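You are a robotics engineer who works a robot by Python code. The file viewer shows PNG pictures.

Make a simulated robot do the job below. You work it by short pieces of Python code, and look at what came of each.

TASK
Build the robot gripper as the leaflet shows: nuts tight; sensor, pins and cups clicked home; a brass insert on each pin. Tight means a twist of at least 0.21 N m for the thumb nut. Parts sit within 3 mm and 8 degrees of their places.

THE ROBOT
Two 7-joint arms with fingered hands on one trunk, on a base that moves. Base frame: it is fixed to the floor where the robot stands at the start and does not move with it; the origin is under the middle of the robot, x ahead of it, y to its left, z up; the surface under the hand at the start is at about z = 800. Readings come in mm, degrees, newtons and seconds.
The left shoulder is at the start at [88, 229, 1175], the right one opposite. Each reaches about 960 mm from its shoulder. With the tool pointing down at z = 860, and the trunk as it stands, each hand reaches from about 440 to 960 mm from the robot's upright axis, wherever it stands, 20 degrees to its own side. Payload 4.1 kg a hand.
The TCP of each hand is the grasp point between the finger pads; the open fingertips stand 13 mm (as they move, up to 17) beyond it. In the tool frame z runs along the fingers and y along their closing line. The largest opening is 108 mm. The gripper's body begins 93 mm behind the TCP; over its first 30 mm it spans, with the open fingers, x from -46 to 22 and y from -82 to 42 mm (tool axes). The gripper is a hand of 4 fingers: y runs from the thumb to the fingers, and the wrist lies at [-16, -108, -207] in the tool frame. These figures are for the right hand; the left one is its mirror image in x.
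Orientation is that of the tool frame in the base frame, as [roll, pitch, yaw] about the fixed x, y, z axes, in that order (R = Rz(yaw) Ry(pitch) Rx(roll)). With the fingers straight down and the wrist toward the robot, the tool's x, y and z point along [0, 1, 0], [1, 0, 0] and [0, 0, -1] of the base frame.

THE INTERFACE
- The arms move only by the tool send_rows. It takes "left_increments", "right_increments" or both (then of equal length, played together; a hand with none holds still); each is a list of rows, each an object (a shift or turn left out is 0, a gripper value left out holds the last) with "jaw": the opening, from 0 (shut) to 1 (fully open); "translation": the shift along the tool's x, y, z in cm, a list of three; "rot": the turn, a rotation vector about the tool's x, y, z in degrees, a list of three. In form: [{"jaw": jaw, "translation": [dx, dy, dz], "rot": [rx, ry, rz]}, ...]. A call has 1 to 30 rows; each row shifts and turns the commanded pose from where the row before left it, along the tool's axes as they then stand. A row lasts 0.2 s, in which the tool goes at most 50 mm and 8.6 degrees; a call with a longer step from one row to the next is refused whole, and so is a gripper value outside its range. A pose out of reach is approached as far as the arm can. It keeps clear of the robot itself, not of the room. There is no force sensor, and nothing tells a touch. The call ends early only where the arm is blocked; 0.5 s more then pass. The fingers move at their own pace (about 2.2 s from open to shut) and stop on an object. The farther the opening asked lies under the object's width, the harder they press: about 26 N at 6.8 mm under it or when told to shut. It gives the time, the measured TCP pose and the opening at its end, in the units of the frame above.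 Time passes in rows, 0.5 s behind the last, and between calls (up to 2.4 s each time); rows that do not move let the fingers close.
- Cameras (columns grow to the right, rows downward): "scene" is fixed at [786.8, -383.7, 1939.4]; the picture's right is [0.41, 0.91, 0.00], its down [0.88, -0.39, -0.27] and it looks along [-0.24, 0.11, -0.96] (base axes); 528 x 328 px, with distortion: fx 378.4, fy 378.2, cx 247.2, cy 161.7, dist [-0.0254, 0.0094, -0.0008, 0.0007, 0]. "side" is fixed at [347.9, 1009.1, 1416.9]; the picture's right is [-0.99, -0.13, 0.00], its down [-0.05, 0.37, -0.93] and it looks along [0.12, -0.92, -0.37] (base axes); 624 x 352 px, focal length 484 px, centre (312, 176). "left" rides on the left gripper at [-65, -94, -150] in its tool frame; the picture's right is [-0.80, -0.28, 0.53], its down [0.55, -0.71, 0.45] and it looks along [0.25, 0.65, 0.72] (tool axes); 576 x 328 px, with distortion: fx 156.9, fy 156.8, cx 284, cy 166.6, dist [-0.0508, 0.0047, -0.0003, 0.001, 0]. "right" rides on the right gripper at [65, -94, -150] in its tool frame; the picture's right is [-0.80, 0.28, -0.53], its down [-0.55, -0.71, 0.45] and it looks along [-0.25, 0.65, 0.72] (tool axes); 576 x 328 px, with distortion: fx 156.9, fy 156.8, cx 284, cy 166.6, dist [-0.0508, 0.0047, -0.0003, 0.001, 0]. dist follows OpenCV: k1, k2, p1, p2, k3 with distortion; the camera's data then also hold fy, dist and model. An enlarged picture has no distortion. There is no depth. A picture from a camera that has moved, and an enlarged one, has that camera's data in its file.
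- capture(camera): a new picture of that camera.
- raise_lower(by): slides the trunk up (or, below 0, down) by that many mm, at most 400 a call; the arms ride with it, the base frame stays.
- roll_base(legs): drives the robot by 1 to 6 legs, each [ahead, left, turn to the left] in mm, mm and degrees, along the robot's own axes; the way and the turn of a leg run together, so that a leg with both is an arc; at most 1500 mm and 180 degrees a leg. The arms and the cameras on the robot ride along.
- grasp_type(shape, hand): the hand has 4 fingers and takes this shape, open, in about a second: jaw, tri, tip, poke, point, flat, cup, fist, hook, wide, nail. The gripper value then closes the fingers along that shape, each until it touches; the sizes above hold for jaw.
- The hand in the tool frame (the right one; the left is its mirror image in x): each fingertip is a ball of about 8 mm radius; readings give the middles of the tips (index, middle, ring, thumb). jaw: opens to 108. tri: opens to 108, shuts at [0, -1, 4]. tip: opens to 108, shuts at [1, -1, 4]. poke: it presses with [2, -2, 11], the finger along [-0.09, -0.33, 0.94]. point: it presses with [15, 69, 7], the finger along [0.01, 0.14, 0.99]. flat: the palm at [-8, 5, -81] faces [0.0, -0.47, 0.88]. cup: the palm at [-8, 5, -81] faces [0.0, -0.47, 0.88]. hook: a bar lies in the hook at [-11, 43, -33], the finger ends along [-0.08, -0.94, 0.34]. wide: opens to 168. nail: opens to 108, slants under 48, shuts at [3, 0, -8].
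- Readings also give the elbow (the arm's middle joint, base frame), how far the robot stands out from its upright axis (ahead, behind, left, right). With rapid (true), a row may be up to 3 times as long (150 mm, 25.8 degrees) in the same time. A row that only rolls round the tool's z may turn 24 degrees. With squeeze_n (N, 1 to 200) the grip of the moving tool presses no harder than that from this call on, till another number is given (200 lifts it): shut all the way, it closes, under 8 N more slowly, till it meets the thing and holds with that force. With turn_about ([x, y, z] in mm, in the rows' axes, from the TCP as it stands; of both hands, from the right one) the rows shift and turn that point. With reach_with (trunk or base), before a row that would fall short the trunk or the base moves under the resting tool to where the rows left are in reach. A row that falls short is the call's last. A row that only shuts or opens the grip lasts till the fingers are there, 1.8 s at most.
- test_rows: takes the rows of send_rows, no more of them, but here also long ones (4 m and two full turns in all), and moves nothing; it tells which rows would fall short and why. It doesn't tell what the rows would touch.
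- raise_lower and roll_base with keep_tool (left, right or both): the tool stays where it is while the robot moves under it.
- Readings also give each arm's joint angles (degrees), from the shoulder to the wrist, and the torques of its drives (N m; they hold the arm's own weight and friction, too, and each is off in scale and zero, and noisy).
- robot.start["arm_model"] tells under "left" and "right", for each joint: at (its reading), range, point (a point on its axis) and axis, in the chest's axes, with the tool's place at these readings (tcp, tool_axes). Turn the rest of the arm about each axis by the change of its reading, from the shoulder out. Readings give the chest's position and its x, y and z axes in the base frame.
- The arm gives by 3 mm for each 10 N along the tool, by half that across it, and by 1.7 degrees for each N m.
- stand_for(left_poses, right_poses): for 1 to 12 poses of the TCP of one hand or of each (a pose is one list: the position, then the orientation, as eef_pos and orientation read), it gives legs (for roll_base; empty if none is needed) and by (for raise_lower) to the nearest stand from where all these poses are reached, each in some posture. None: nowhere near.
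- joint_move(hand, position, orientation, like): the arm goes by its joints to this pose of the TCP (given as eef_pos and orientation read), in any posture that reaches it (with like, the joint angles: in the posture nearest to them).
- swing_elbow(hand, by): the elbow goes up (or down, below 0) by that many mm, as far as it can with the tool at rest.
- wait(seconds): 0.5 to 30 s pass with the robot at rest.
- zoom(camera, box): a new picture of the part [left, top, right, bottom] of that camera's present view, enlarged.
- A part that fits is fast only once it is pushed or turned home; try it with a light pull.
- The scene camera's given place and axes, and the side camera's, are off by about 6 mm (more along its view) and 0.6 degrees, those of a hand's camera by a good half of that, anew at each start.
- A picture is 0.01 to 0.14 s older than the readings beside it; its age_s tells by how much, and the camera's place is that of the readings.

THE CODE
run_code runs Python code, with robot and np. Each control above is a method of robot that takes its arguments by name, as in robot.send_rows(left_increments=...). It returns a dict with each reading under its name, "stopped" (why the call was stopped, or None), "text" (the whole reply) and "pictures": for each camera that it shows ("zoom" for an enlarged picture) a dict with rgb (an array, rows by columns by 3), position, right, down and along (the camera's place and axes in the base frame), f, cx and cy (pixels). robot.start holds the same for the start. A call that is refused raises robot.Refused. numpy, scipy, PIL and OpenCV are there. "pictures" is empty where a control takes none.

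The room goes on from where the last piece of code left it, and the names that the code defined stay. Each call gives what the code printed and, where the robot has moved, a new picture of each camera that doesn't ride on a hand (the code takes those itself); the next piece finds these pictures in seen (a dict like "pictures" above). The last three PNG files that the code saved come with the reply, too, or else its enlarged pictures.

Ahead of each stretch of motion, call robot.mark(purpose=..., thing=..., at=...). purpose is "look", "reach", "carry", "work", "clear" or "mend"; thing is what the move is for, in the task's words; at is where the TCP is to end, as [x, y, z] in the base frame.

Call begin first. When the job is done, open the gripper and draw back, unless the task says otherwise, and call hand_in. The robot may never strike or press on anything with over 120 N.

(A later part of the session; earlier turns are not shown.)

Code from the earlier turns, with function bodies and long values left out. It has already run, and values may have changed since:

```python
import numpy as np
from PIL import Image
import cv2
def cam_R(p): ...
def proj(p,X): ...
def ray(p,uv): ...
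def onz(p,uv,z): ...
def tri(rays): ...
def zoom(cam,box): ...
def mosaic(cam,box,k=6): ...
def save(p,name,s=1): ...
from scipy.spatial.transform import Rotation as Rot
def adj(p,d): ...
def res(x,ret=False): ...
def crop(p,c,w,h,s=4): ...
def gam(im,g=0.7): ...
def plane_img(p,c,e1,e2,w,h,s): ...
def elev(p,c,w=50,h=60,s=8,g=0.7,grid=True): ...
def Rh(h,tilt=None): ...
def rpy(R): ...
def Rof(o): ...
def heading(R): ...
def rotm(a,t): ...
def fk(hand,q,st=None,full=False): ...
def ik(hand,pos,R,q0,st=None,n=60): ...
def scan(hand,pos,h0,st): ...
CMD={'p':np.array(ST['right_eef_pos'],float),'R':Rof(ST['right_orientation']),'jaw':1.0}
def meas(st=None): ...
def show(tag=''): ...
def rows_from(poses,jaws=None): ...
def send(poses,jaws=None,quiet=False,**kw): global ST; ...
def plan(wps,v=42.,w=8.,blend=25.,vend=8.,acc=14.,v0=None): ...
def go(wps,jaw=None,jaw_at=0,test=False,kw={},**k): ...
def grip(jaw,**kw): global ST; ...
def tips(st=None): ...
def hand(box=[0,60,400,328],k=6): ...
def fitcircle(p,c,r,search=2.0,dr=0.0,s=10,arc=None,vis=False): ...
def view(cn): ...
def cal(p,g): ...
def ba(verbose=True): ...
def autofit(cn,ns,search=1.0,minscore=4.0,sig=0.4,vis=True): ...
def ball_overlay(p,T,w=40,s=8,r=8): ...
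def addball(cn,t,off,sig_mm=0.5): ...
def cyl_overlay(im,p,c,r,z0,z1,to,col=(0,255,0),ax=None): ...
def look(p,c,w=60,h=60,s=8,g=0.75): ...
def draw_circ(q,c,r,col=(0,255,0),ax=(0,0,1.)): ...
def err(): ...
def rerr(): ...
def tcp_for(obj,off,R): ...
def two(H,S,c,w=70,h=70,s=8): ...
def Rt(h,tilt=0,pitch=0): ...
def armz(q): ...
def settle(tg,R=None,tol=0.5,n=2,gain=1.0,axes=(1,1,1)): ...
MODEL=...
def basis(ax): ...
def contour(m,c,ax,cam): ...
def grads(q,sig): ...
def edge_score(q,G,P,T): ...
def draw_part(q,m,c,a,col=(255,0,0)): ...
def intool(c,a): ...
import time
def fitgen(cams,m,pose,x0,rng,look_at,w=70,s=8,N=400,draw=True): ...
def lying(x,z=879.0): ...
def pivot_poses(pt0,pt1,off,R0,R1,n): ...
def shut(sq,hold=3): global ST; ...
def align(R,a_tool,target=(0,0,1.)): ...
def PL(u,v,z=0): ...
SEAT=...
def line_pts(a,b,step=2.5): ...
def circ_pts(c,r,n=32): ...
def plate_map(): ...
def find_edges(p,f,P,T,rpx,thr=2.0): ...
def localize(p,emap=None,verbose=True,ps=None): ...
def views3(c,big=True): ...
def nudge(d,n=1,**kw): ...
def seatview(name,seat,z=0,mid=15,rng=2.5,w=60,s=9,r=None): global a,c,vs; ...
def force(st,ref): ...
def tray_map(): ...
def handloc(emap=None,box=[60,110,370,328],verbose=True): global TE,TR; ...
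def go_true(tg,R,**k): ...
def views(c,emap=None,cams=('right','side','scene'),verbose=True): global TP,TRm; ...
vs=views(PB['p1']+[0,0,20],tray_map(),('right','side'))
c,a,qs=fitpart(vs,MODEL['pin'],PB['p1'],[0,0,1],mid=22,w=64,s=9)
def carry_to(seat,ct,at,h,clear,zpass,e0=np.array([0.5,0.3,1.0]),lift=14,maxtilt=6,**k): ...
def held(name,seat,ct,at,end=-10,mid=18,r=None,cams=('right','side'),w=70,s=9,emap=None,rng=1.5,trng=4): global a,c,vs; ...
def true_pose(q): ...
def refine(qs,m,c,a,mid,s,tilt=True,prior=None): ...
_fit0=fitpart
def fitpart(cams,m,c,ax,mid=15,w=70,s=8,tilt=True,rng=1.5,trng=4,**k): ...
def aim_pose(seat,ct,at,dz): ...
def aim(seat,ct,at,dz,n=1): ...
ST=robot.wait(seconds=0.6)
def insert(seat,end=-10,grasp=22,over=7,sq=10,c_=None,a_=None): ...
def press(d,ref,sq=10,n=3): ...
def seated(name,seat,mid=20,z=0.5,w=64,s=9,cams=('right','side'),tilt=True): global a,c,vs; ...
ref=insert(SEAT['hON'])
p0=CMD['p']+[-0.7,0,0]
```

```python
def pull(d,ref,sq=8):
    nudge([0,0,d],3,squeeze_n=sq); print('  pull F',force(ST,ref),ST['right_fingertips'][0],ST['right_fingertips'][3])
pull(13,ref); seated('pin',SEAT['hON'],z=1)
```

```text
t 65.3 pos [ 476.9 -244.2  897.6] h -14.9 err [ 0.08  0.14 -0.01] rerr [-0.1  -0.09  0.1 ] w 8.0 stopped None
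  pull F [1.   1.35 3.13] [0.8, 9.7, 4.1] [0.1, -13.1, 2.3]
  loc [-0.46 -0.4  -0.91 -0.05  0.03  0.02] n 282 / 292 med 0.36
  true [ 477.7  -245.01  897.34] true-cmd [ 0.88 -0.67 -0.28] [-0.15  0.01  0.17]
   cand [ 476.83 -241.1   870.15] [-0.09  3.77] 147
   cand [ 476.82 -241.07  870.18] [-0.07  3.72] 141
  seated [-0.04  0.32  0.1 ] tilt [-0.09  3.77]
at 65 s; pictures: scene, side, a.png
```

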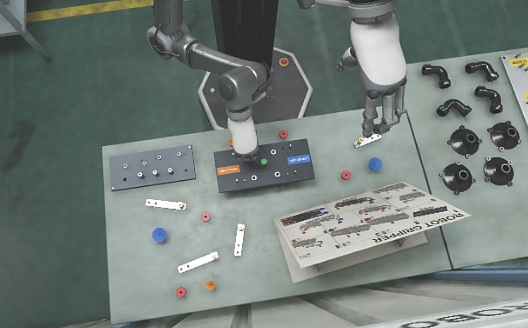

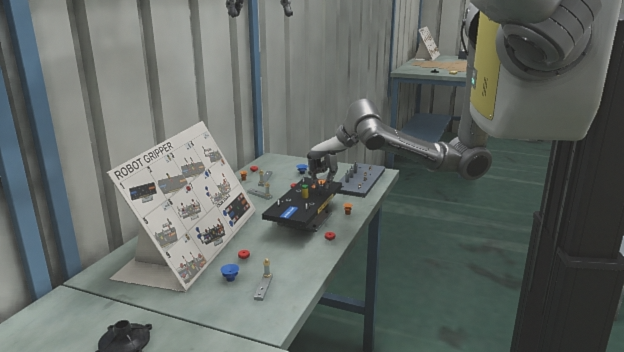

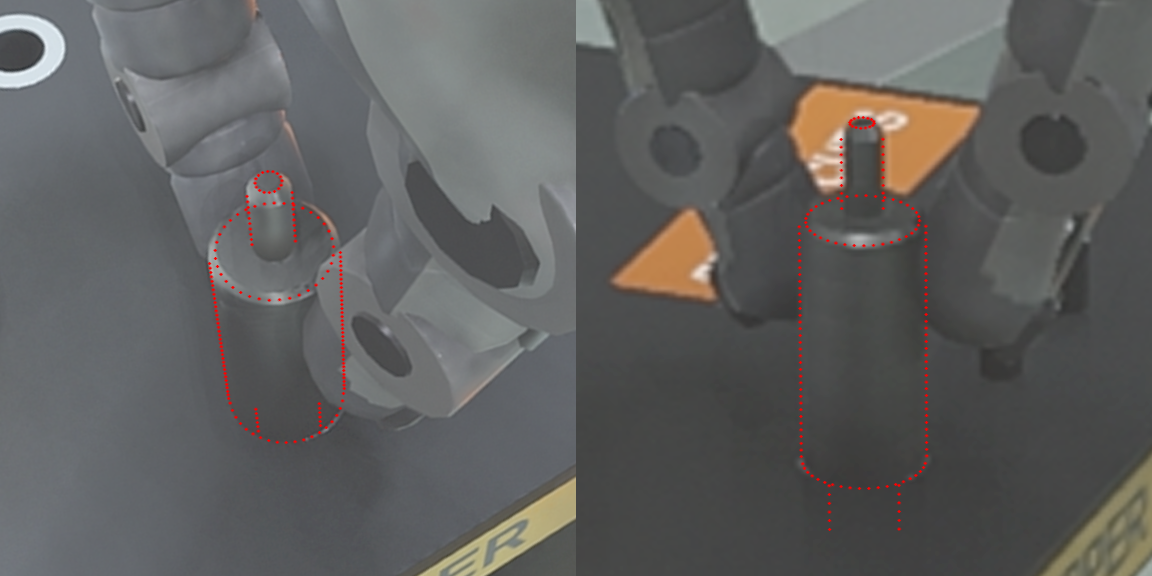

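```python
p0=CMD['p']+[0.3,2.4,0]
send([(p0+[0,0,z],CMD['R']) for z in (0,0,2,3.5)],squeeze_n=10); print('  pull F',force(ST,ref),ST['right_fingertips'])
seated('pin',SEAT['hON'],z=1)
```

```text
t 66.6 pos [ 476.8 -244.1  899.8] h -14.9 err [-0.32 -2.16 -1.31] rerr [-0.2  -0.06  0.1 ] w 8.0 stopped None
  pull F [1.49 3.97 4.82] [[1.6, 9.2, 4.0], [-8.5, -3.0, -63.4], [-27.1, -4.5, -70.8], [0.1, -13.1, 2.3]]
  loc [ 0.26  0.05  0.21 -0.04 -0.01 -0.01] n 284 / 297 med 0.36
  true [ 477.68 -243.93  899.8 ] true-cmd [ 0.57 -1.99 -1.32] [-0.28  0.03  0.12]
   cand [ 476.92 -240.87  870.21] [0.34 1.02] 115
   cand [ 476.87 -241.11  870.38] [0.07 5.54] 149
  seated [0.   0.31 0.32] tilt [0.07 5.54]
at 67 s; pictures: scene, side, a.png
```

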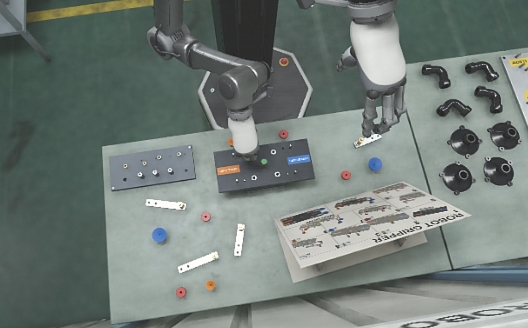

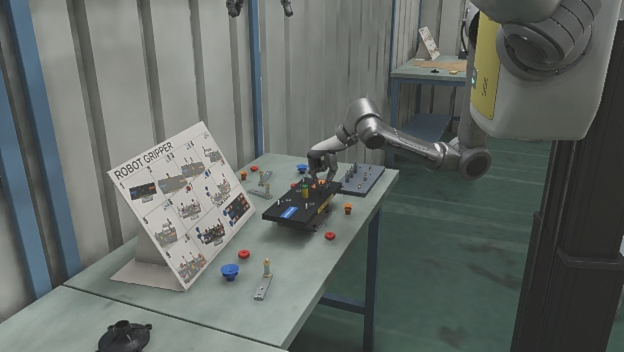

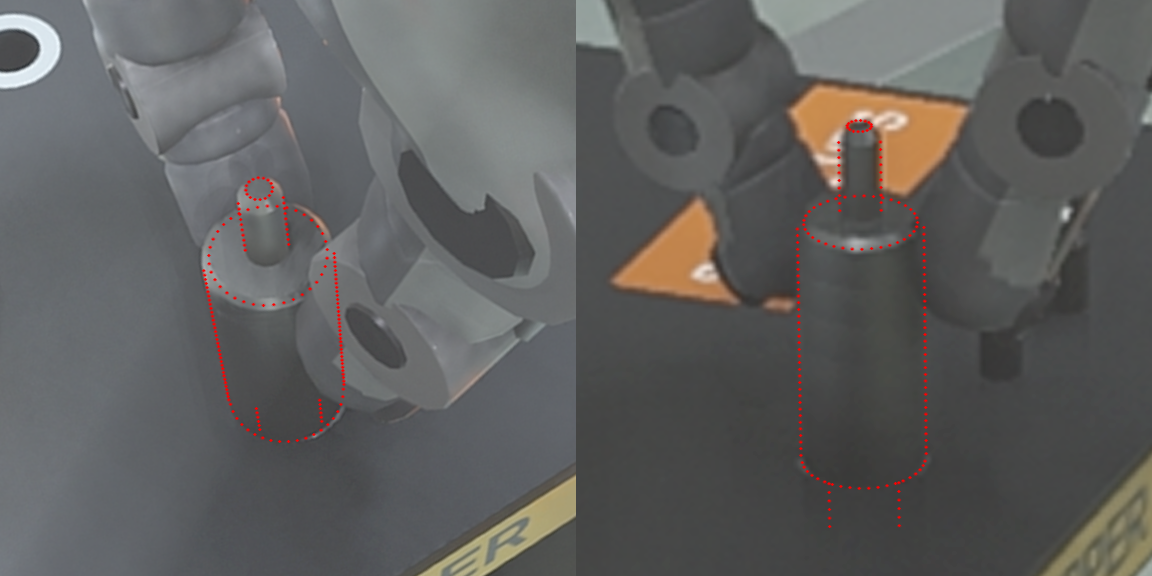

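```python
grip(0.2,squeeze_n=6)
seated('pin',SEAT['hON'],z=0.3)
```

```text
grip t 68.1 pos [ 476.5 -242.   902.1] h -14.9 err [-0.62 -0.06  0.99] rerr [-0.1  -0.09  0.1 ] w 22.2 stopped None
  tips [[0.2, 19.6, 3.3], [-8.5, -4.0, -54.6], [-27.5, -6.6, -61.2], [-1.6, -20.6, 2.6]]
  loc [ 1.    0.12 -0.75  0.03 -0.1  -0.01] n 282 / 294 med 0.33
  true [ 477.88 -241.92  902.46] true-cmd [0.76 0.02 1.35] [-0.16 -0.05  0.16]
   cand [ 477.01 -241.15  870.59] [-0.48  4.02] 125
   cand [ 477.05 -241.18  870.49] [-0.49  4.01] 132
  seated [0.18 0.24 0.44] tilt [-0.49  4.01]
at 68 s; pictures: scene, side, a.png
```

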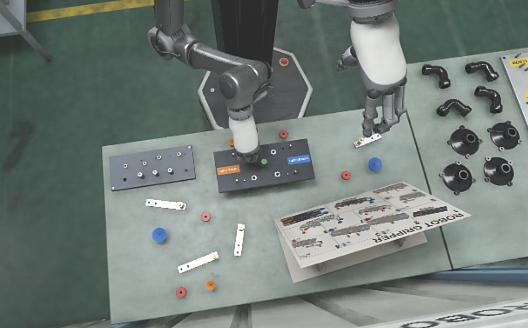

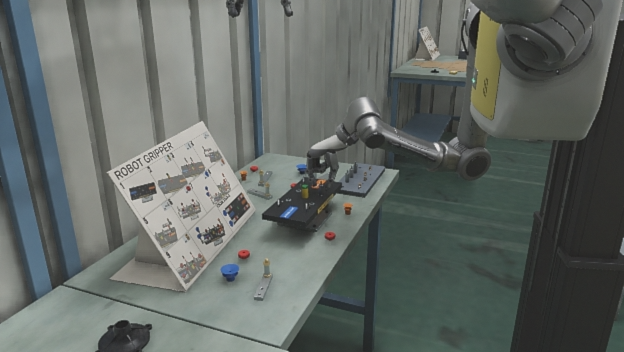

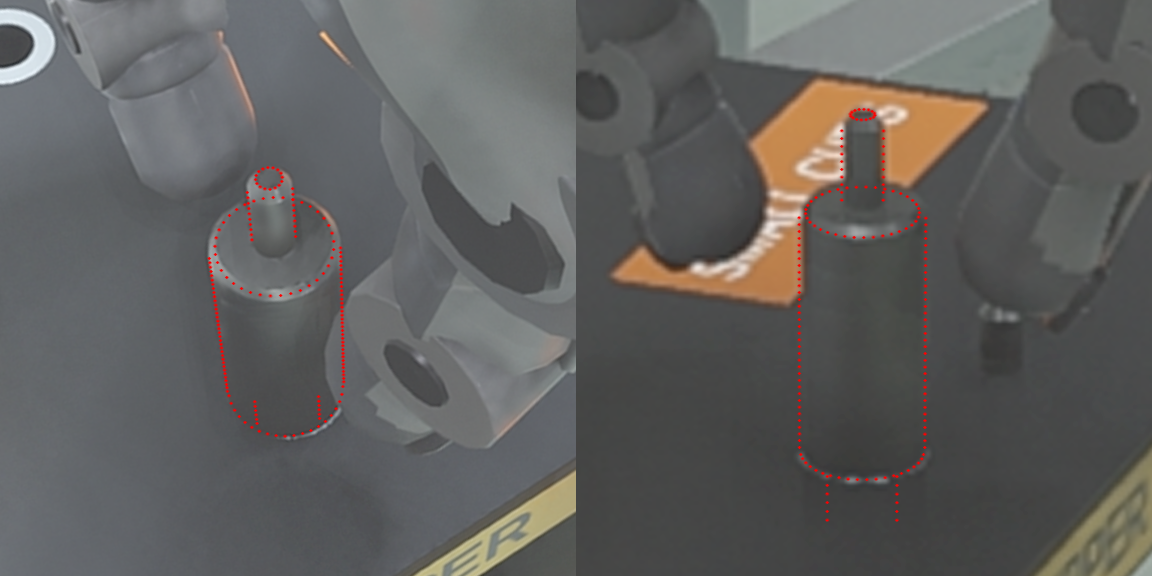

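```python
robot.mark(purpose="work",thing="pin",at=[477,-242,897])
R=Rh(-15); PINOFF=np.array([1.0,-1.6,4.0])
tg=tcp_for(c+a*21,PINOFF,R)
go_true(tg,R,v=6,w=2.5,v0=3,vend=3)
q,TP,TRm=handloc(); print(TRm.T@(c+a*21-TP))
```

```text
t 69.0 pos [ 476.8 -241.   894.4] h -15.3 err [-0.59  0.12  0.31] rerr [-0.19 -0.14 -0.14] w 22.1 stopped None
  loc [-0.1   0.75 -0.17 -0.12 -0.09  0.01] n 262 / 276 med 0.30
  true [ 478.24 -241.18  895.34] true-cmd [ 0.85 -0.07  1.25] [-0.35 -0.23 -0.15]
[ 1.06 -1.73  3.89]
at 69 s; pictures: scene, side, 1003_zoom.png, 1004_zoom.png, 1005_zoom.png
```

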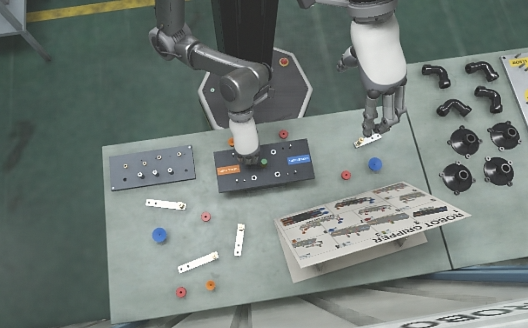

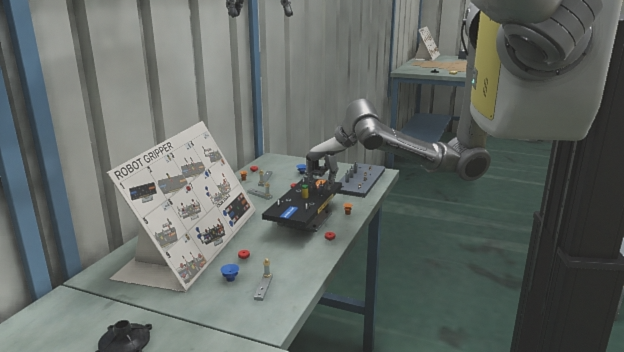

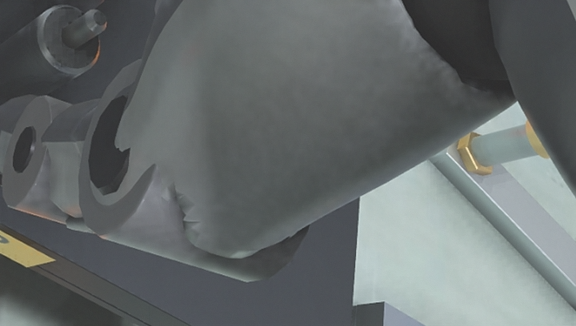

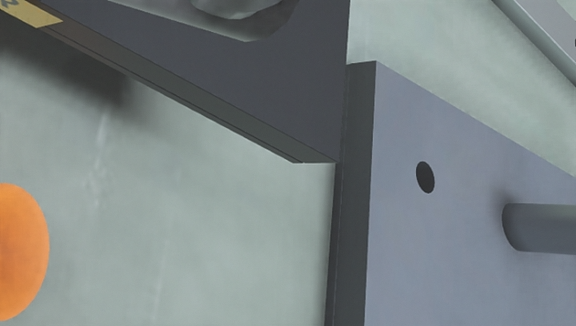

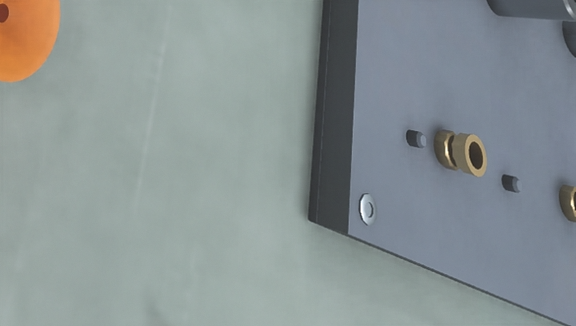

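```python
shut(7,4); ref=ST
p0=CMD['p']+[0,-1.6,0]
send([(p0+[0,0,z],CMD['R']) for z in (0,2,4,6)]); print('  pull F',force(ST,ref),ST['right_fingertips'])
seated('pin',SEAT['hON'],z=2)
```

```text
shut t 70.9 pos [ 476.6 -241.3  894.4] h -15.3 err [-0.79 -0.18  0.31] rerr [-0.19 -0.14 -0.14] w 9.6 stopped None
  tips [[0.9, 11.9, 4.1], [-8.9, -3.7, -61.7], [-26.4, -6.2, -69.2], [-0.1, -15.2, 2.9]]
 t 72.2 pos [ 478.9 -241.9  899.7] h -15.3 err [ 1.51  0.82 -0.39] rerr [-0.19 -0.14 -0.14] w 8.5 stopped None
  pull F [1.43 0.62 1.84] [[0.1, 9.3, 4.1], [-9.3, -3.3, -62.9], [-27.1, -4.6, -70.0], [0.4, -14.0, 2.6]]
  loc [-0.76 -1.06 -0.24 -0.01 -0.14  0.01] n 282 / 299 med 0.33
  true [ 478.65 -243.2   899.6 ] true-cmd [ 1.26 -0.49 -0.49] [-0.28 -0.18 -0.15]
   cand [ 476.82 -240.72  871.63] [1.09 1.76] 140
   cand [ 476.84 -240.73  871.65] [1.04 1.78] 142
  seated [-0.03  0.69  1.6 ] tilt [1.04 1.78]
at 72 s; pictures: scene, side, a.png
```

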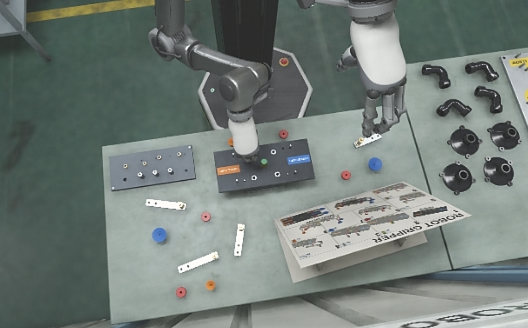

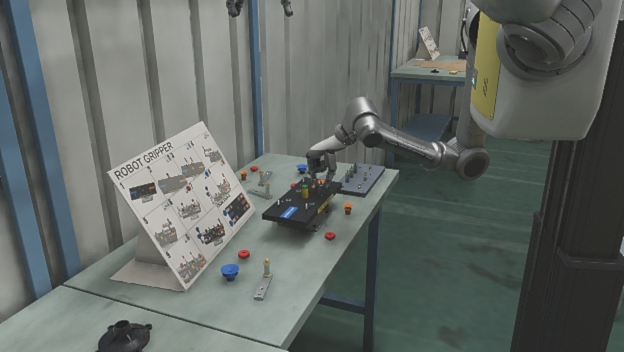

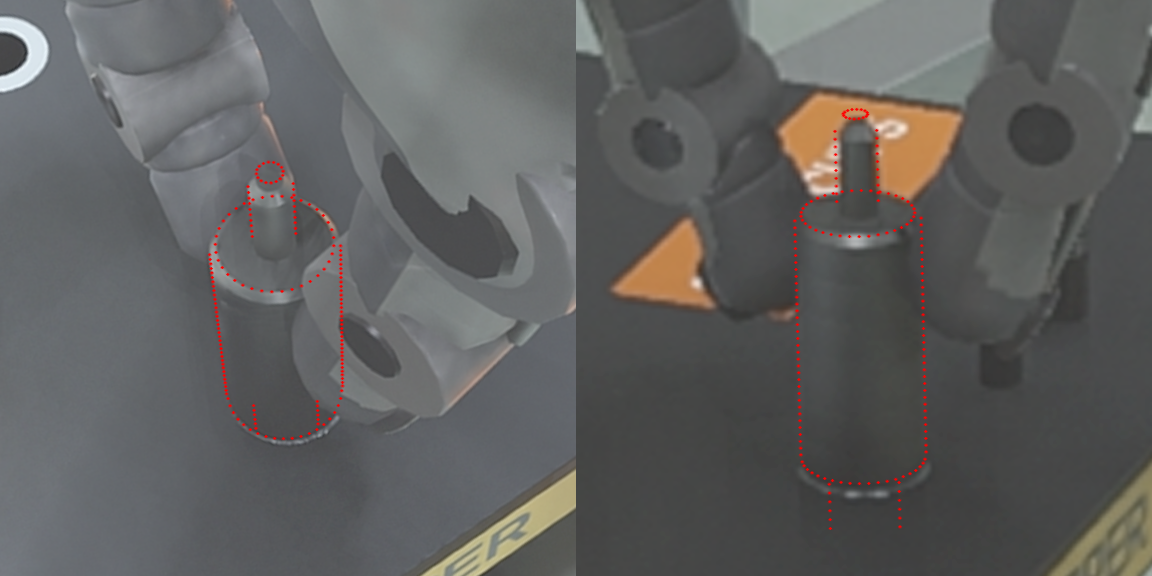

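```python
def fitpart(cams,m,c,ax,mid=15,w=70,s=8,tilt=True,rng=1.5,trng=4,verbose=False,n=40,**k):
    c=np.asarray(c,float); e1,e2,ax=basis(ax); cm=c+ax*mid
    c1,a1,qs=_fit0(cams,m,c,ax,mid=mid,w=w,s=s,tilt=tilt,rng=rng,trng=trng,draw=False)
    G2=[grads(q,s*0.15) for q in qs]; rs=np.random.RandomState(1); starts=[(c1,a1)]
    fs_=[cv2.GaussianBlur(np.sqrt(q['rgb'].astype(np.float32)+5)*8,(0,0),s*0.15) for q in qs]
    for i in range(n):
        x=rs.normal(size=5); a2=a1+(e1*x[3]+e2*x[4])*np.radians(2)*tilt; a2/=np.linalg.norm(a2)
        starts.append((c1+a1*mid+x[:3]*[.5,.5,1.0]-a2*mid,a2))
    res=[]
    for c2,a2 in starts:
        c2,a2,_=refine(qs,m,c2,a2,mid,s,tilt,fs_); res.append((sum(edge_score(q,G,*contour(m,c2,a2,q['position'])) for q,G in zip(qs,G2)),c2,a2))
    res.sort(key=lambda r:-r[0])
    if verbose:
        for r in res[:8]: print('   cand %.0f'%r[0],r[1],np.degrees(r[2][:2]))
    for q in qs: draw_part(q,m,res[0][1],res[0][2])
    return res[0][1],res[0][2],qs
def refine(qs,m,c,a,mid,s,tilt=True,fs_=None):
    for rmm,fs in ((1.2,0.3),(0.8,0.2),(0.5,0.1),(0.45,0.1)):
        e1,e2,_=basis(a); cm=c+a*mid; J=[];r0=[]
        for q,f in zip(qs,fs_):
            P,T=contour(m,c,a,q['position']); ok,mm,n=find_edges(q,f,P,T,int(rmm*s),thr=0.35); P,mm,n=P[ok],mm[ok],n[ok]
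            u0=proj(q,P); ds=[np.eye(3)[i] for i in range(3)]+[np.cross(e,P-cm)/20*tilt for e in (e1,e2)]
            J.append(np.stack([((proj(q,P+0.01*d)-u0)*n).sum(1)/s/0.01 for d in ds],1)); r0.append(((u0-mm)*n).sum(1)/s)
        J=np.vstack(J); r0=np.concatenate(r0); x=np.zeros(5)
        for it in range(8):
            w_=1/(1+((r0+J@x)/fs)**2); x=-np.linalg.solve(J.T@(J*w_[:,None])+0.05*np.eye(5),J.T@(w_*r0))
        a=Rot.from_rotvec((e1*x[3]+e2*x[4])/20*tilt).as_matrix()@a; c=cm+x[:3]-a*mid
    return c,a,int((np.abs(r0+J@x)<0.15).sum())
t0=time.time()
c,a,qs=fitpart(vs,MODEL['pin'],SEAT['hON']+[0,0,1],[0,0,1],mid=20,w=64,s=9,verbose=True); print(time.time()-t0,c-SEAT['hON'])
z=[look(v,SEAT['hON']+[0,0,3],32,20,18,0.6)['rgb'] for v in vs]
save(np.vstack([np.hstack([q['rgb'] for q in qs]),np.hstack(z)]),'a.png')
```

```text
cand 903 [ 476.99 -241.1   870.79] [0.53 2.7 ]
   cand 902 [ 477.01 -241.14  870.68] [0.57 2.71]
   cand 901 [ 477.   -241.14  870.67] [0.58 2.7 ]
   cand 901 [ 477.01 -241.15  870.67] [0.57 2.71]
   cand 901 [ 477.01 -241.16  870.66] [0.58 2.71]
   cand 901 [ 477.02 -241.16  870.66] [0.58 2.69]
   cand 901 [ 477.01 -241.15  870.66] [0.57 2.7 ]
   cand 901 [ 477.01 -241.15  870.66] [0.57 2.7 ]
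3.0313422679901123 [0.12 0.32 0.74]
at 72 s; pictures: a.png
```

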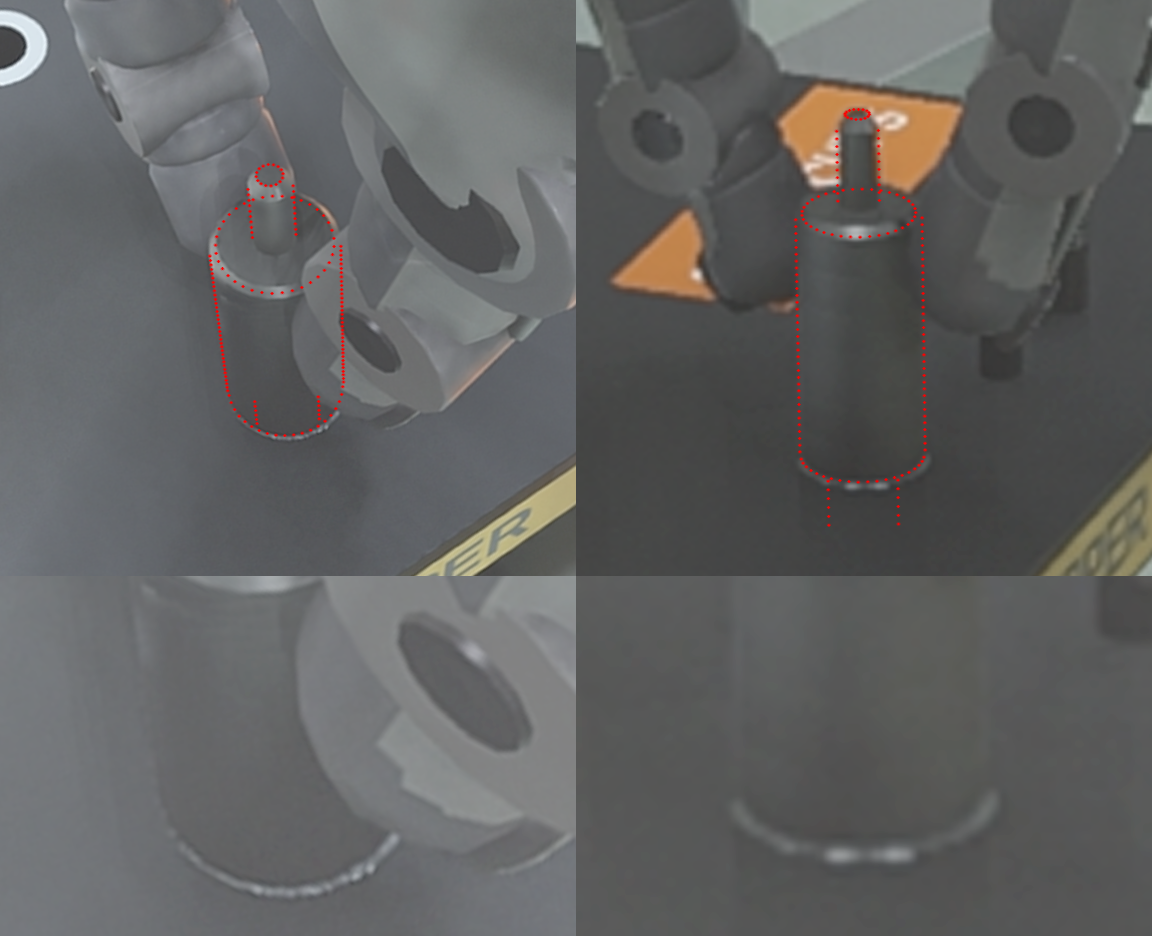

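```python
robot.mark(purpose="work",thing="pin",at=[477,-241,909])
grip(0.16,squeeze_n=10)
R=Rh(-15); NOSE=np.array([1.0,-0.5,4.0])
tg=tcp_for([477.2,-240.2,910.0],NOSE,R); TE=np.array([0.9,-0.3,-0.3])
go_true(tg,R,v=8); grip(0.035)
seated('pin',SEAT['hON'],z=.7,mid=28); print(TRm.T@(c+a*38-TP))
```

```text
grip t 73.7 pos [ 478.7 -242.4  899.8] h -15.3 err [ 1.31  0.32 -0.29] rerr [-0.19 -0.14 -0.14] w 15.6 stopped None
  tips [[-1.2, 15.4, 4.7], [-8.4, -5.5, -54.8], [-26.9, -6.5, -63.6], [-0.2, -16.8, 3.8]]
 t 74.7 pos [ 477.7 -240.3  914.1] h -14.8 err [ 1.18  0.7  -0.2 ] rerr [-0.26 -0.08  0.05] w 15.6 stopped None
grip t 75.8 pos [ 477.7 -240.4  914.1] h -14.8 err [ 1.18  0.6  -0.2 ] rerr [-0.26 -0.08  0.05] w 4.0 stopped None
  tips [[0.7, 7.7, 3.6], [-9.7, -4.3, -52.9], [-27.6, -7.5, -61.1], [0.5, -8.4, 2.2]]
  loc [ 0.61 -0.42  0.38 -0.03 -0.02  0.04] n 298 / 323 med 0.30
  true [ 477.88 -240.98  914.96] true-cmd [1.35 0.01 0.66] [-0.35 -0.27  0.02]
  seated [-0.08  0.82  1.76] tilt [1.11 2.01]
[ 1.57 -0.79  5.18]
at 76 s; pictures: scene, side, a.png
```

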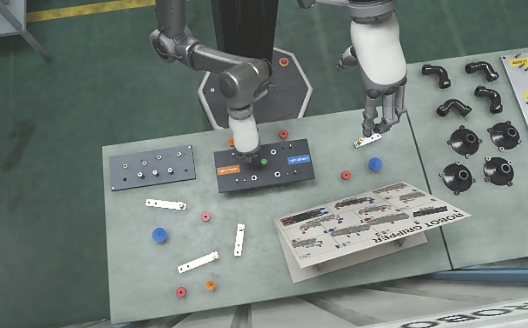

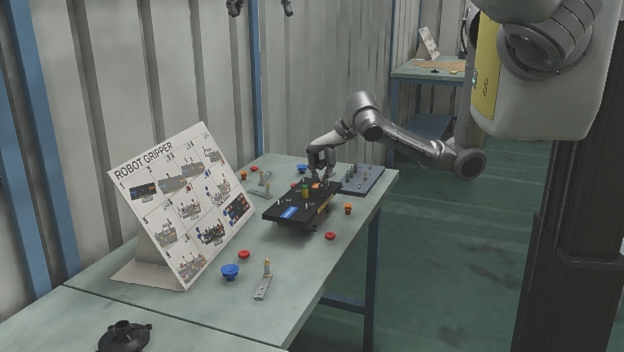

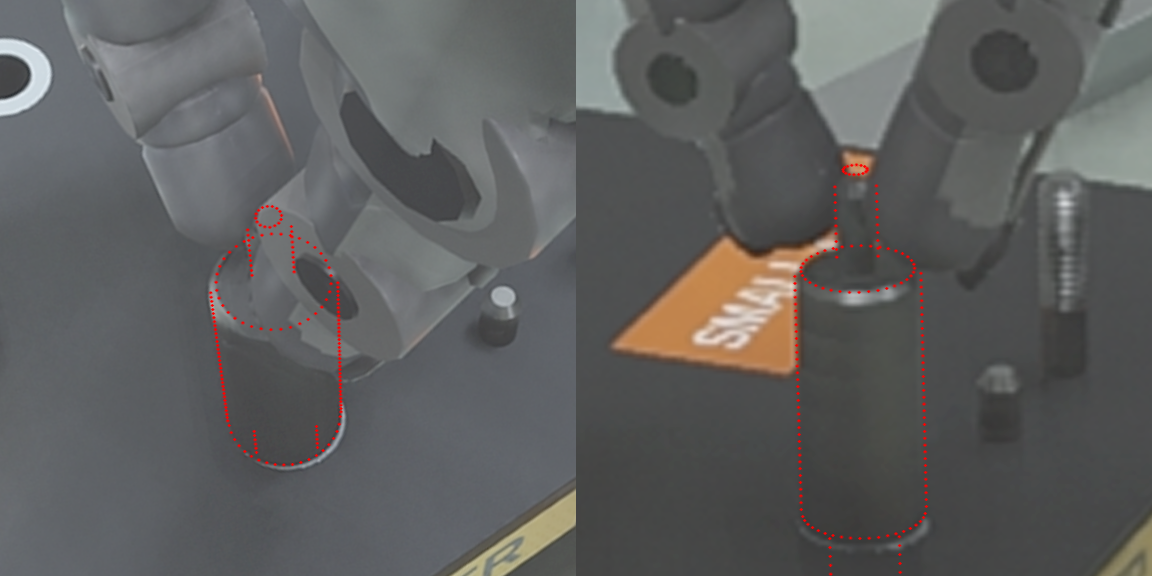

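```python
ref=ST; p0=CMD['p'].copy()
send([(p0+[0,-0.6*min(1,z/8),-z],CMD['R']) for z in (2.5,5,8,11,13.5)]); print('  press F',force(ST,ref),ST['right_fingertips'])
def foot(seat):
    z=[look(v,seat+[0,0,3],32,16,18,0.6)['rgb'] for v in vs]
    save(np.vstack([np.array(Image.open('a.png')),np.hstack(z)]),'a.png')
seated('pin',SEAT['hON'],z=0,mid=22); foot(SEAT['hON'])
```

```text
t 77.3 pos [ 477.7 -242.   908.8] h -14.9 err [ 1.18 -0.4   8.  ] rerr [-0.07 -0.55 -0.05] w 5.0 stopped None
  press F [ -2.07   1.63 -13.25] [[2.2, 7.9, 3.7], [-9.6, -4.1, -53.7], [-26.4, -6.9, -63.5], [0.5, -8.4, 2.2]]
  loc [ 0.35  0.23 -1.14 -0.04 -0.03 -0.02] n 300 / 319 med 0.35
  true [ 478.11 -242.33  909.57] true-cmd [ 1.58 -0.73  8.77] [-0.12 -0.58 -0.02]
  seated [0.18 0.33 0.34] tilt [1.43 3.04]
at 77 s; pictures: scene, side, a.png
```

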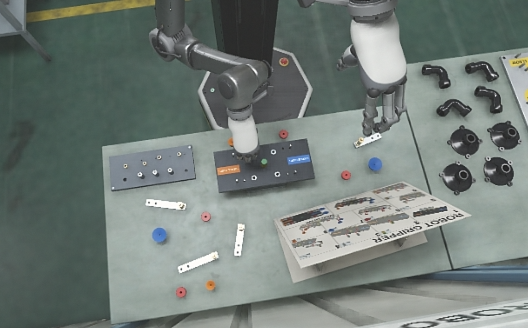

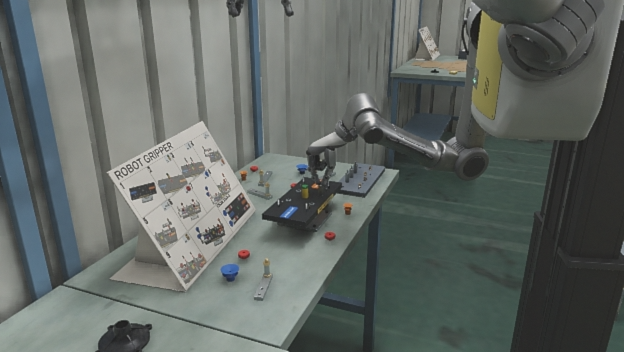

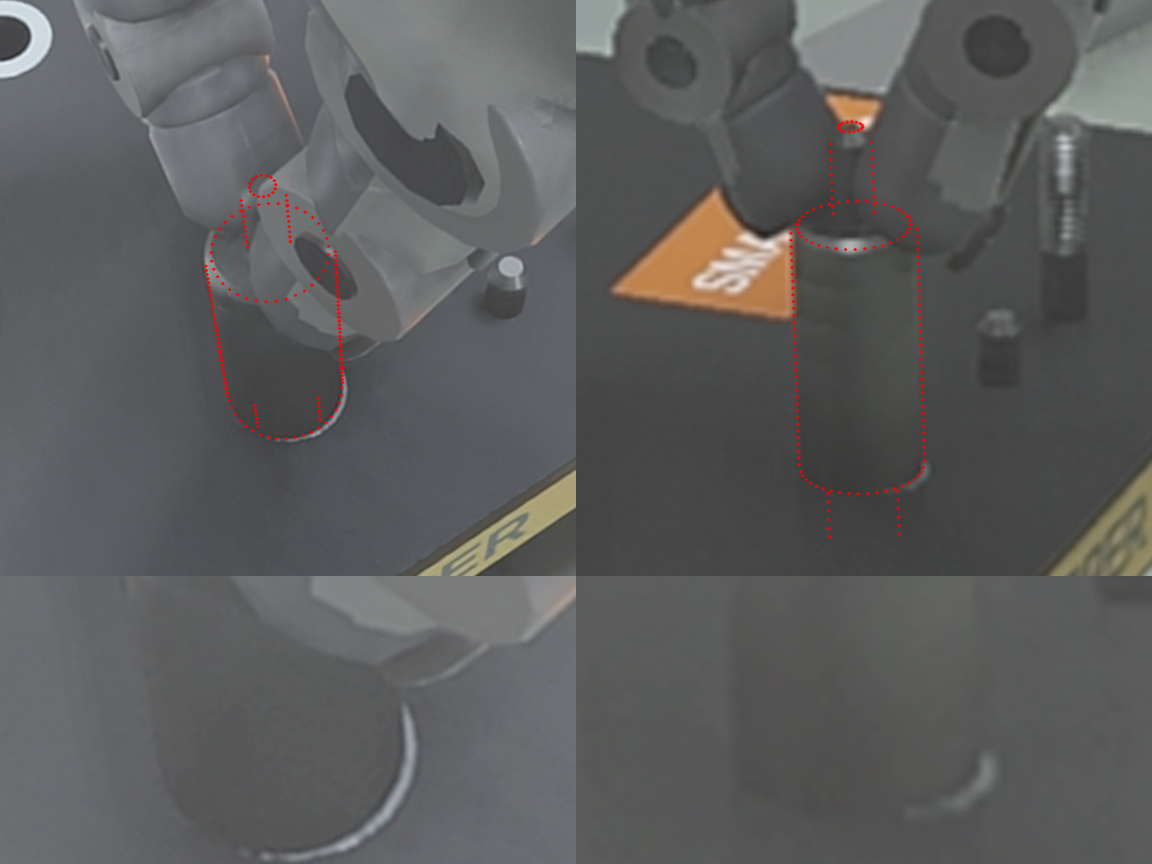

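```python
p0=CMD['p'].copy()
send([(p0+np.array([-1.2,-2.4,-4])*t,CMD['R']) for t in (.33,.66,1)]); print('  press F',force(ST,ref),ST['right_fingertips'])
seated('pin',SEAT['hON'],z=0,mid=22); foot(SEAT['hON'])
```

```text
t 78.4 pos [ 479.8 -242.7  908.9] h -14.8 err [ 4.48  1.3  12.1 ] rerr [-0.05 -0.86  0.05] w 2.6 stopped None
  press F [ -3.93   2.25 -18.56] [[2.6, 6.8, 4.0], [-8.7, -4.2, -56.9], [-26.6, -6.3, -65.2], [0.5, -8.4, 2.2]]
  loc [ 0.71  0.52  1.02 -0.02  0.02  0.13] n 297 / 321 med 0.30
  true [ 477.94 -243.72  909.2 ] true-cmd [ 2.62  0.27 12.4 ] [-0.15 -0.88 -0.06]
  seated [-0.08  0.54  0.84] tilt [ 0.66 -0.12]
at 78 s; pictures: scene, side, a.png
```

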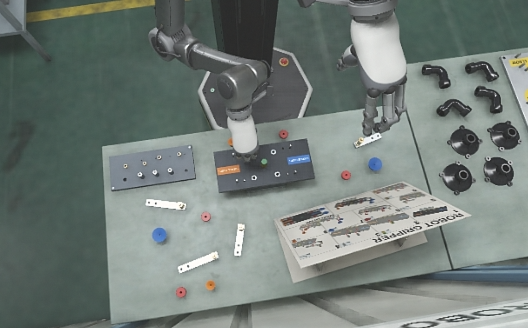

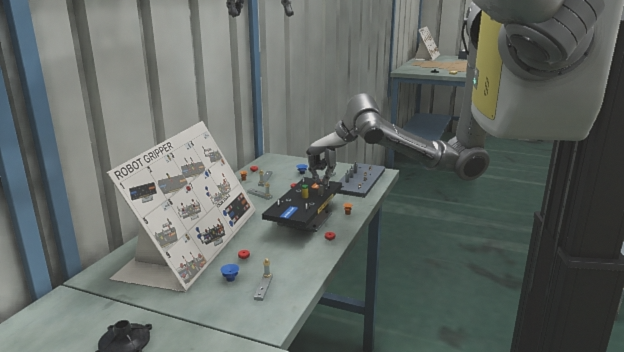

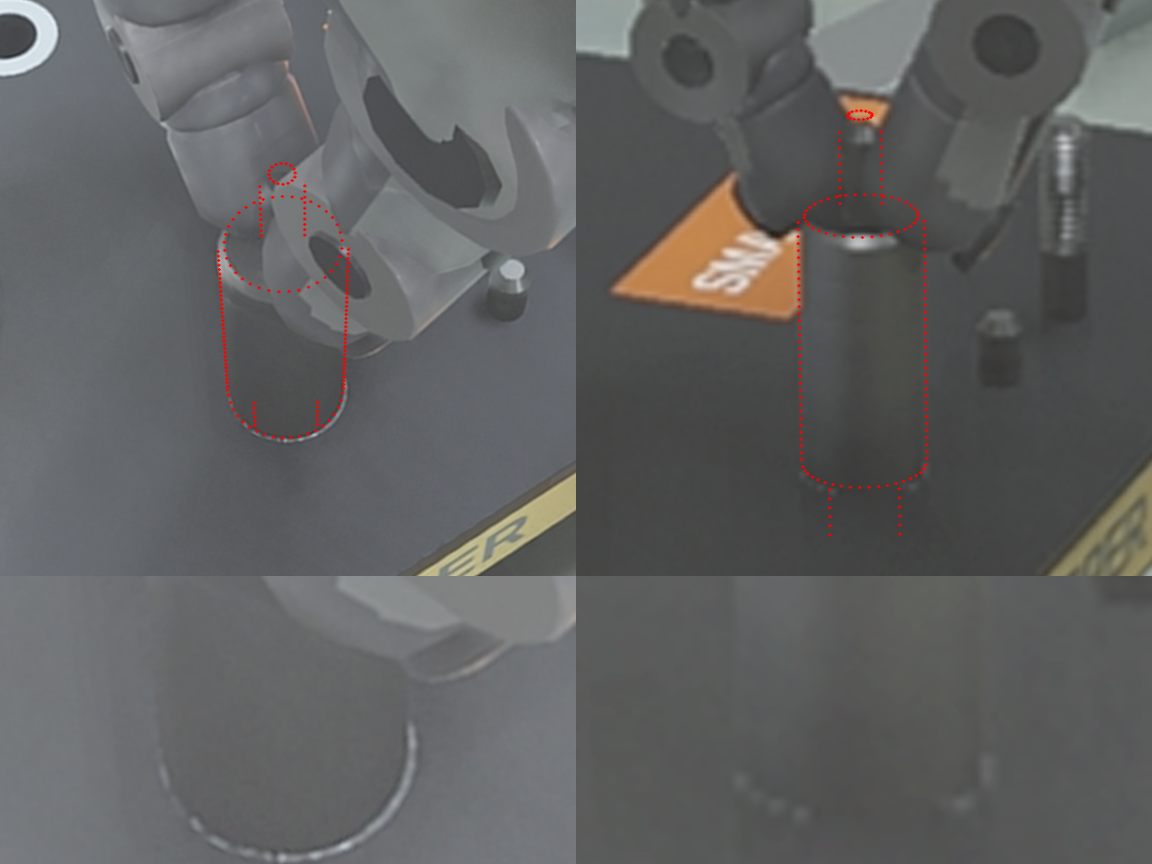

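```python
p0=CMD['p'].copy()
send([(p0+np.array([1.3,0.6,14])*t,CMD['R']) for t in (.4,.8,1)],[None,None,0.2],quiet=True)
TE=np.array([1.1,-0.1,1.0]); R=Rh(-15); PINOFF=np.array([0.5,-1.8,4.0])
tg=tcp_for(SEAT['hON']+[0,0,18],PINOFF,R)
go_true(tg,R,v=8)
seated('pin',SEAT['hON'],z=0,mid=22); foot(SEAT['hON']); print(TRm.T@(c+a*18-TP),ST['right_fingertips'])
```

```text
t 80.7 pos [ 478.9 -241.8  891.7] h -14.9 err [1.52 0.47 0.65] rerr [ 0.18 -0.03  0.04] w 23.5 stopped None
  loc [-0.72  1.03 -0.68  0.05  0.01  0.05] n 257 / 273 med 0.29
  true [ 478.73 -242.44  892.42] true-cmd [ 1.35 -0.17  1.37] [ 0.02 -0.01  0.08]
  seated [ 0.18 -0.13 -0.11] tilt [0.16 0.86]
[ 0.71 -1.81  4.51] [[0.3, 18.2, 4.1], [-8.8, -3.5, -51.6], [-26.8, -8.2, -60.1], [-1.0, -19.4, 3.2]]
at 81 s; pictures: scene, side, a.png
```

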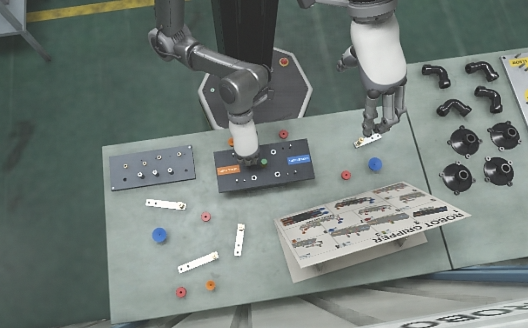

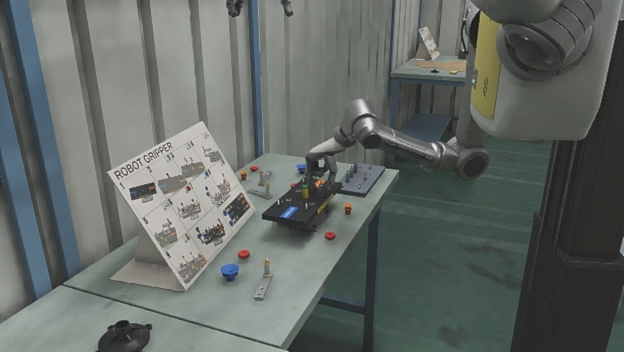

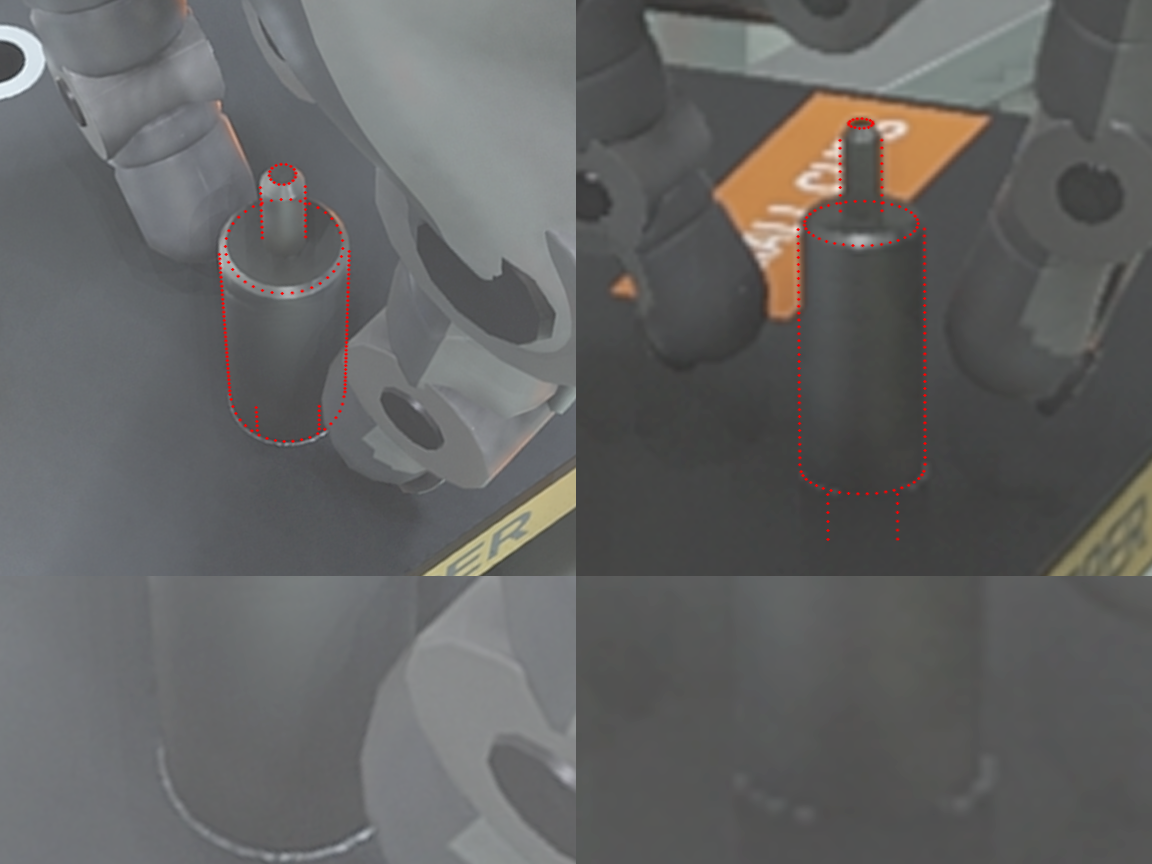

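```python
shut(9,4); ref=ST; p0=CMD['p'].copy()
send([(p0+[0,0,z],CMD['R']) for z in (2,4.5,7)]); print('  pull F',force(ST,ref),ST['right_fingertips'])
seated('pin',SEAT['hON'],z=1,mid=22); foot(SEAT['hON'])
```

```text
shut t 83.2 pos [ 477.8 -243.   890.5] h -14.9 err [ 0.42 -0.73 -0.55] rerr [ 0.25 -0.15  0.04] w 12.2 stopped None
  tips [[1.4, 10.9, 3.8], [-9.1, -2.7, -63.1], [-26.5, -3.6, -71.3], [0.1, -15.7, 3.5]]
 t 84.3 pos [ 477.3 -243.   896.4] h -14.9 err [-0.08 -0.73 -1.65] rerr [ 0.16 -0.13  0.04] w 12.1 stopped None
  pull F [-1.03  1.42  5.06] [[1.4, 10.9, 3.8], [-9.1, -2.7, -63.1], [-26.5, -3.6, -71.3], [-1.1, -14.5, 3.1]]
  loc [-0.38  0.19  0.05 -0.03 -0.11 -0.02] n 280 / 286 med 0.32
  true [ 478.54 -242.57  897.1 ] true-cmd [ 1.17 -0.3  -0.96] [ 0.01 -0.05  0.07]
  seated [0.16 0.29 0.14] tilt [0.99 3.66]
at 84 s; pictures: scene, side, a.png
```

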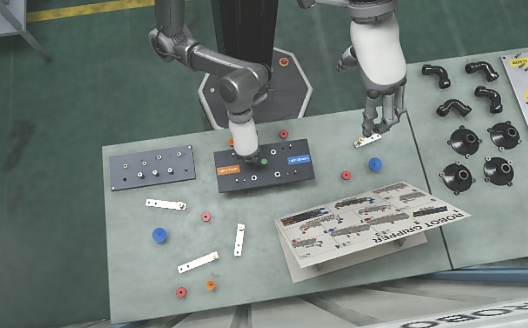

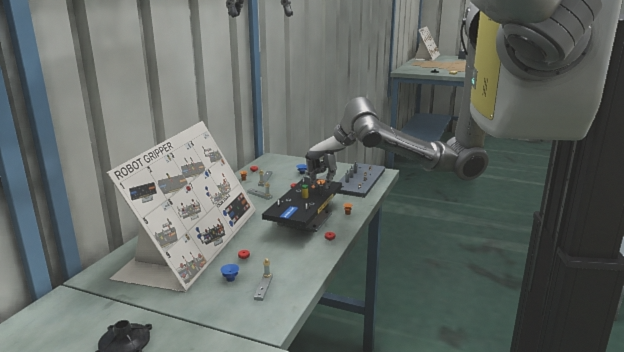

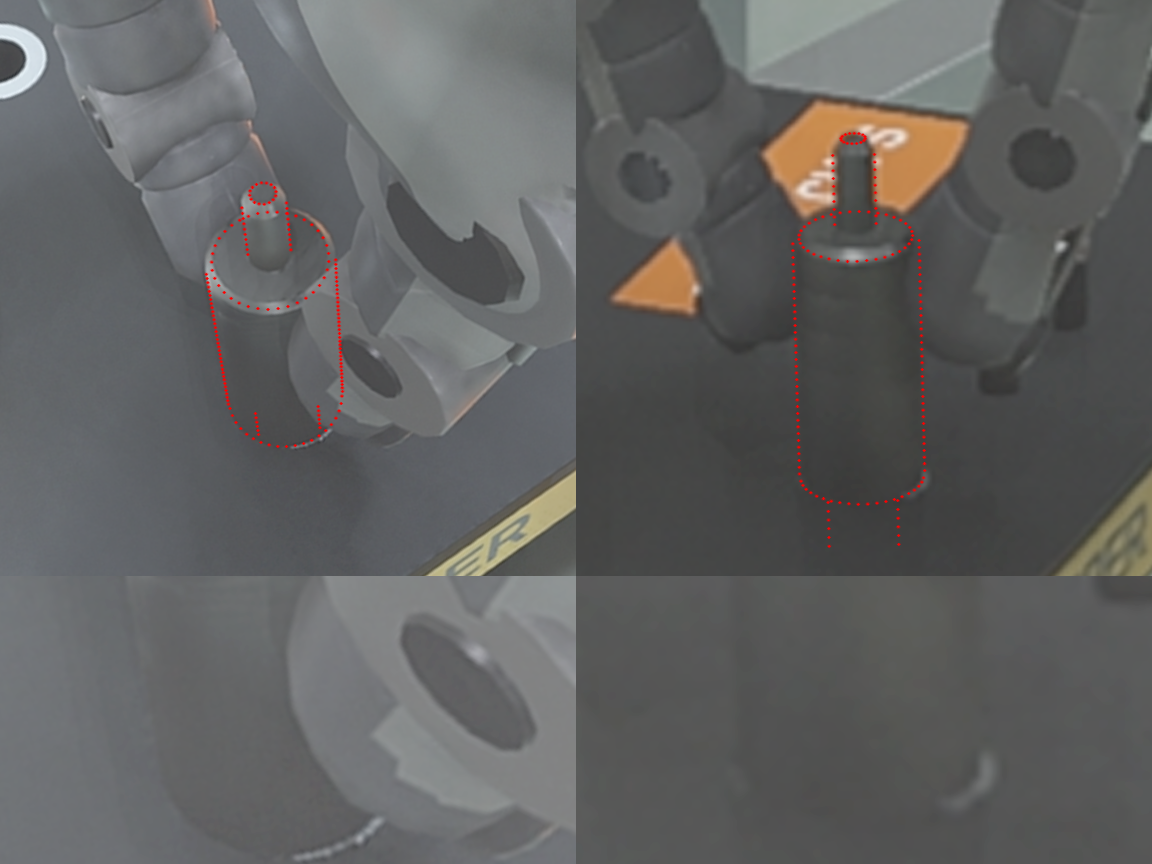

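```python
send([(CMD['p']+[0,0,-2],CMD['R'])],[0.2],quiet=True); grip(0.2)
seated('pin',SEAT['hON'],z=0,mid=22); foot(SEAT['hON'])
im=np.array(Image.open('a.png'))
v2=[vs[0],cal(mosaic('side',[260,165,364,223]),'side')]
c2,a2,qs=fitpart(v2,MODEL['sen'],SEAT['hC'],[0,0,1],mid=17,w=64,s=9); print('sensor',c2-SEAT['hC'],np.degrees(a2[:2]))
save(im,'a.png'); save(np.hstack([q['rgb'] for q in qs]),'b.png')
```

```text
grip t 85.8 pos [ 478.9 -241.5  896.5] h -14.9 err [1.52 0.77 0.45] rerr [ 0.25 -0.15  0.04] w 23.0 stopped None
  tips [[0.4, 18.4, 4.1], [-8.5, -4.0, -55.7], [-27.2, -7.7, -63.2], [-1.0, -19.0, 2.8]]
  loc [ 0.32  0.48 -1.45 -0.09 -0.07  0.02] n 263 / 273 med 0.33
  true [ 479.   -242.37  896.5 ] true-cmd [ 1.62 -0.11  0.45] [ 0.04 -0.07  0.09]
  seated [0.14 0.3  0.23] tilt [1.3  3.49]
sensor [-0.03  0.09  0.22] [-0.02  0.11]
at 86 s; pictures: scene, side, a.png, b.png
```

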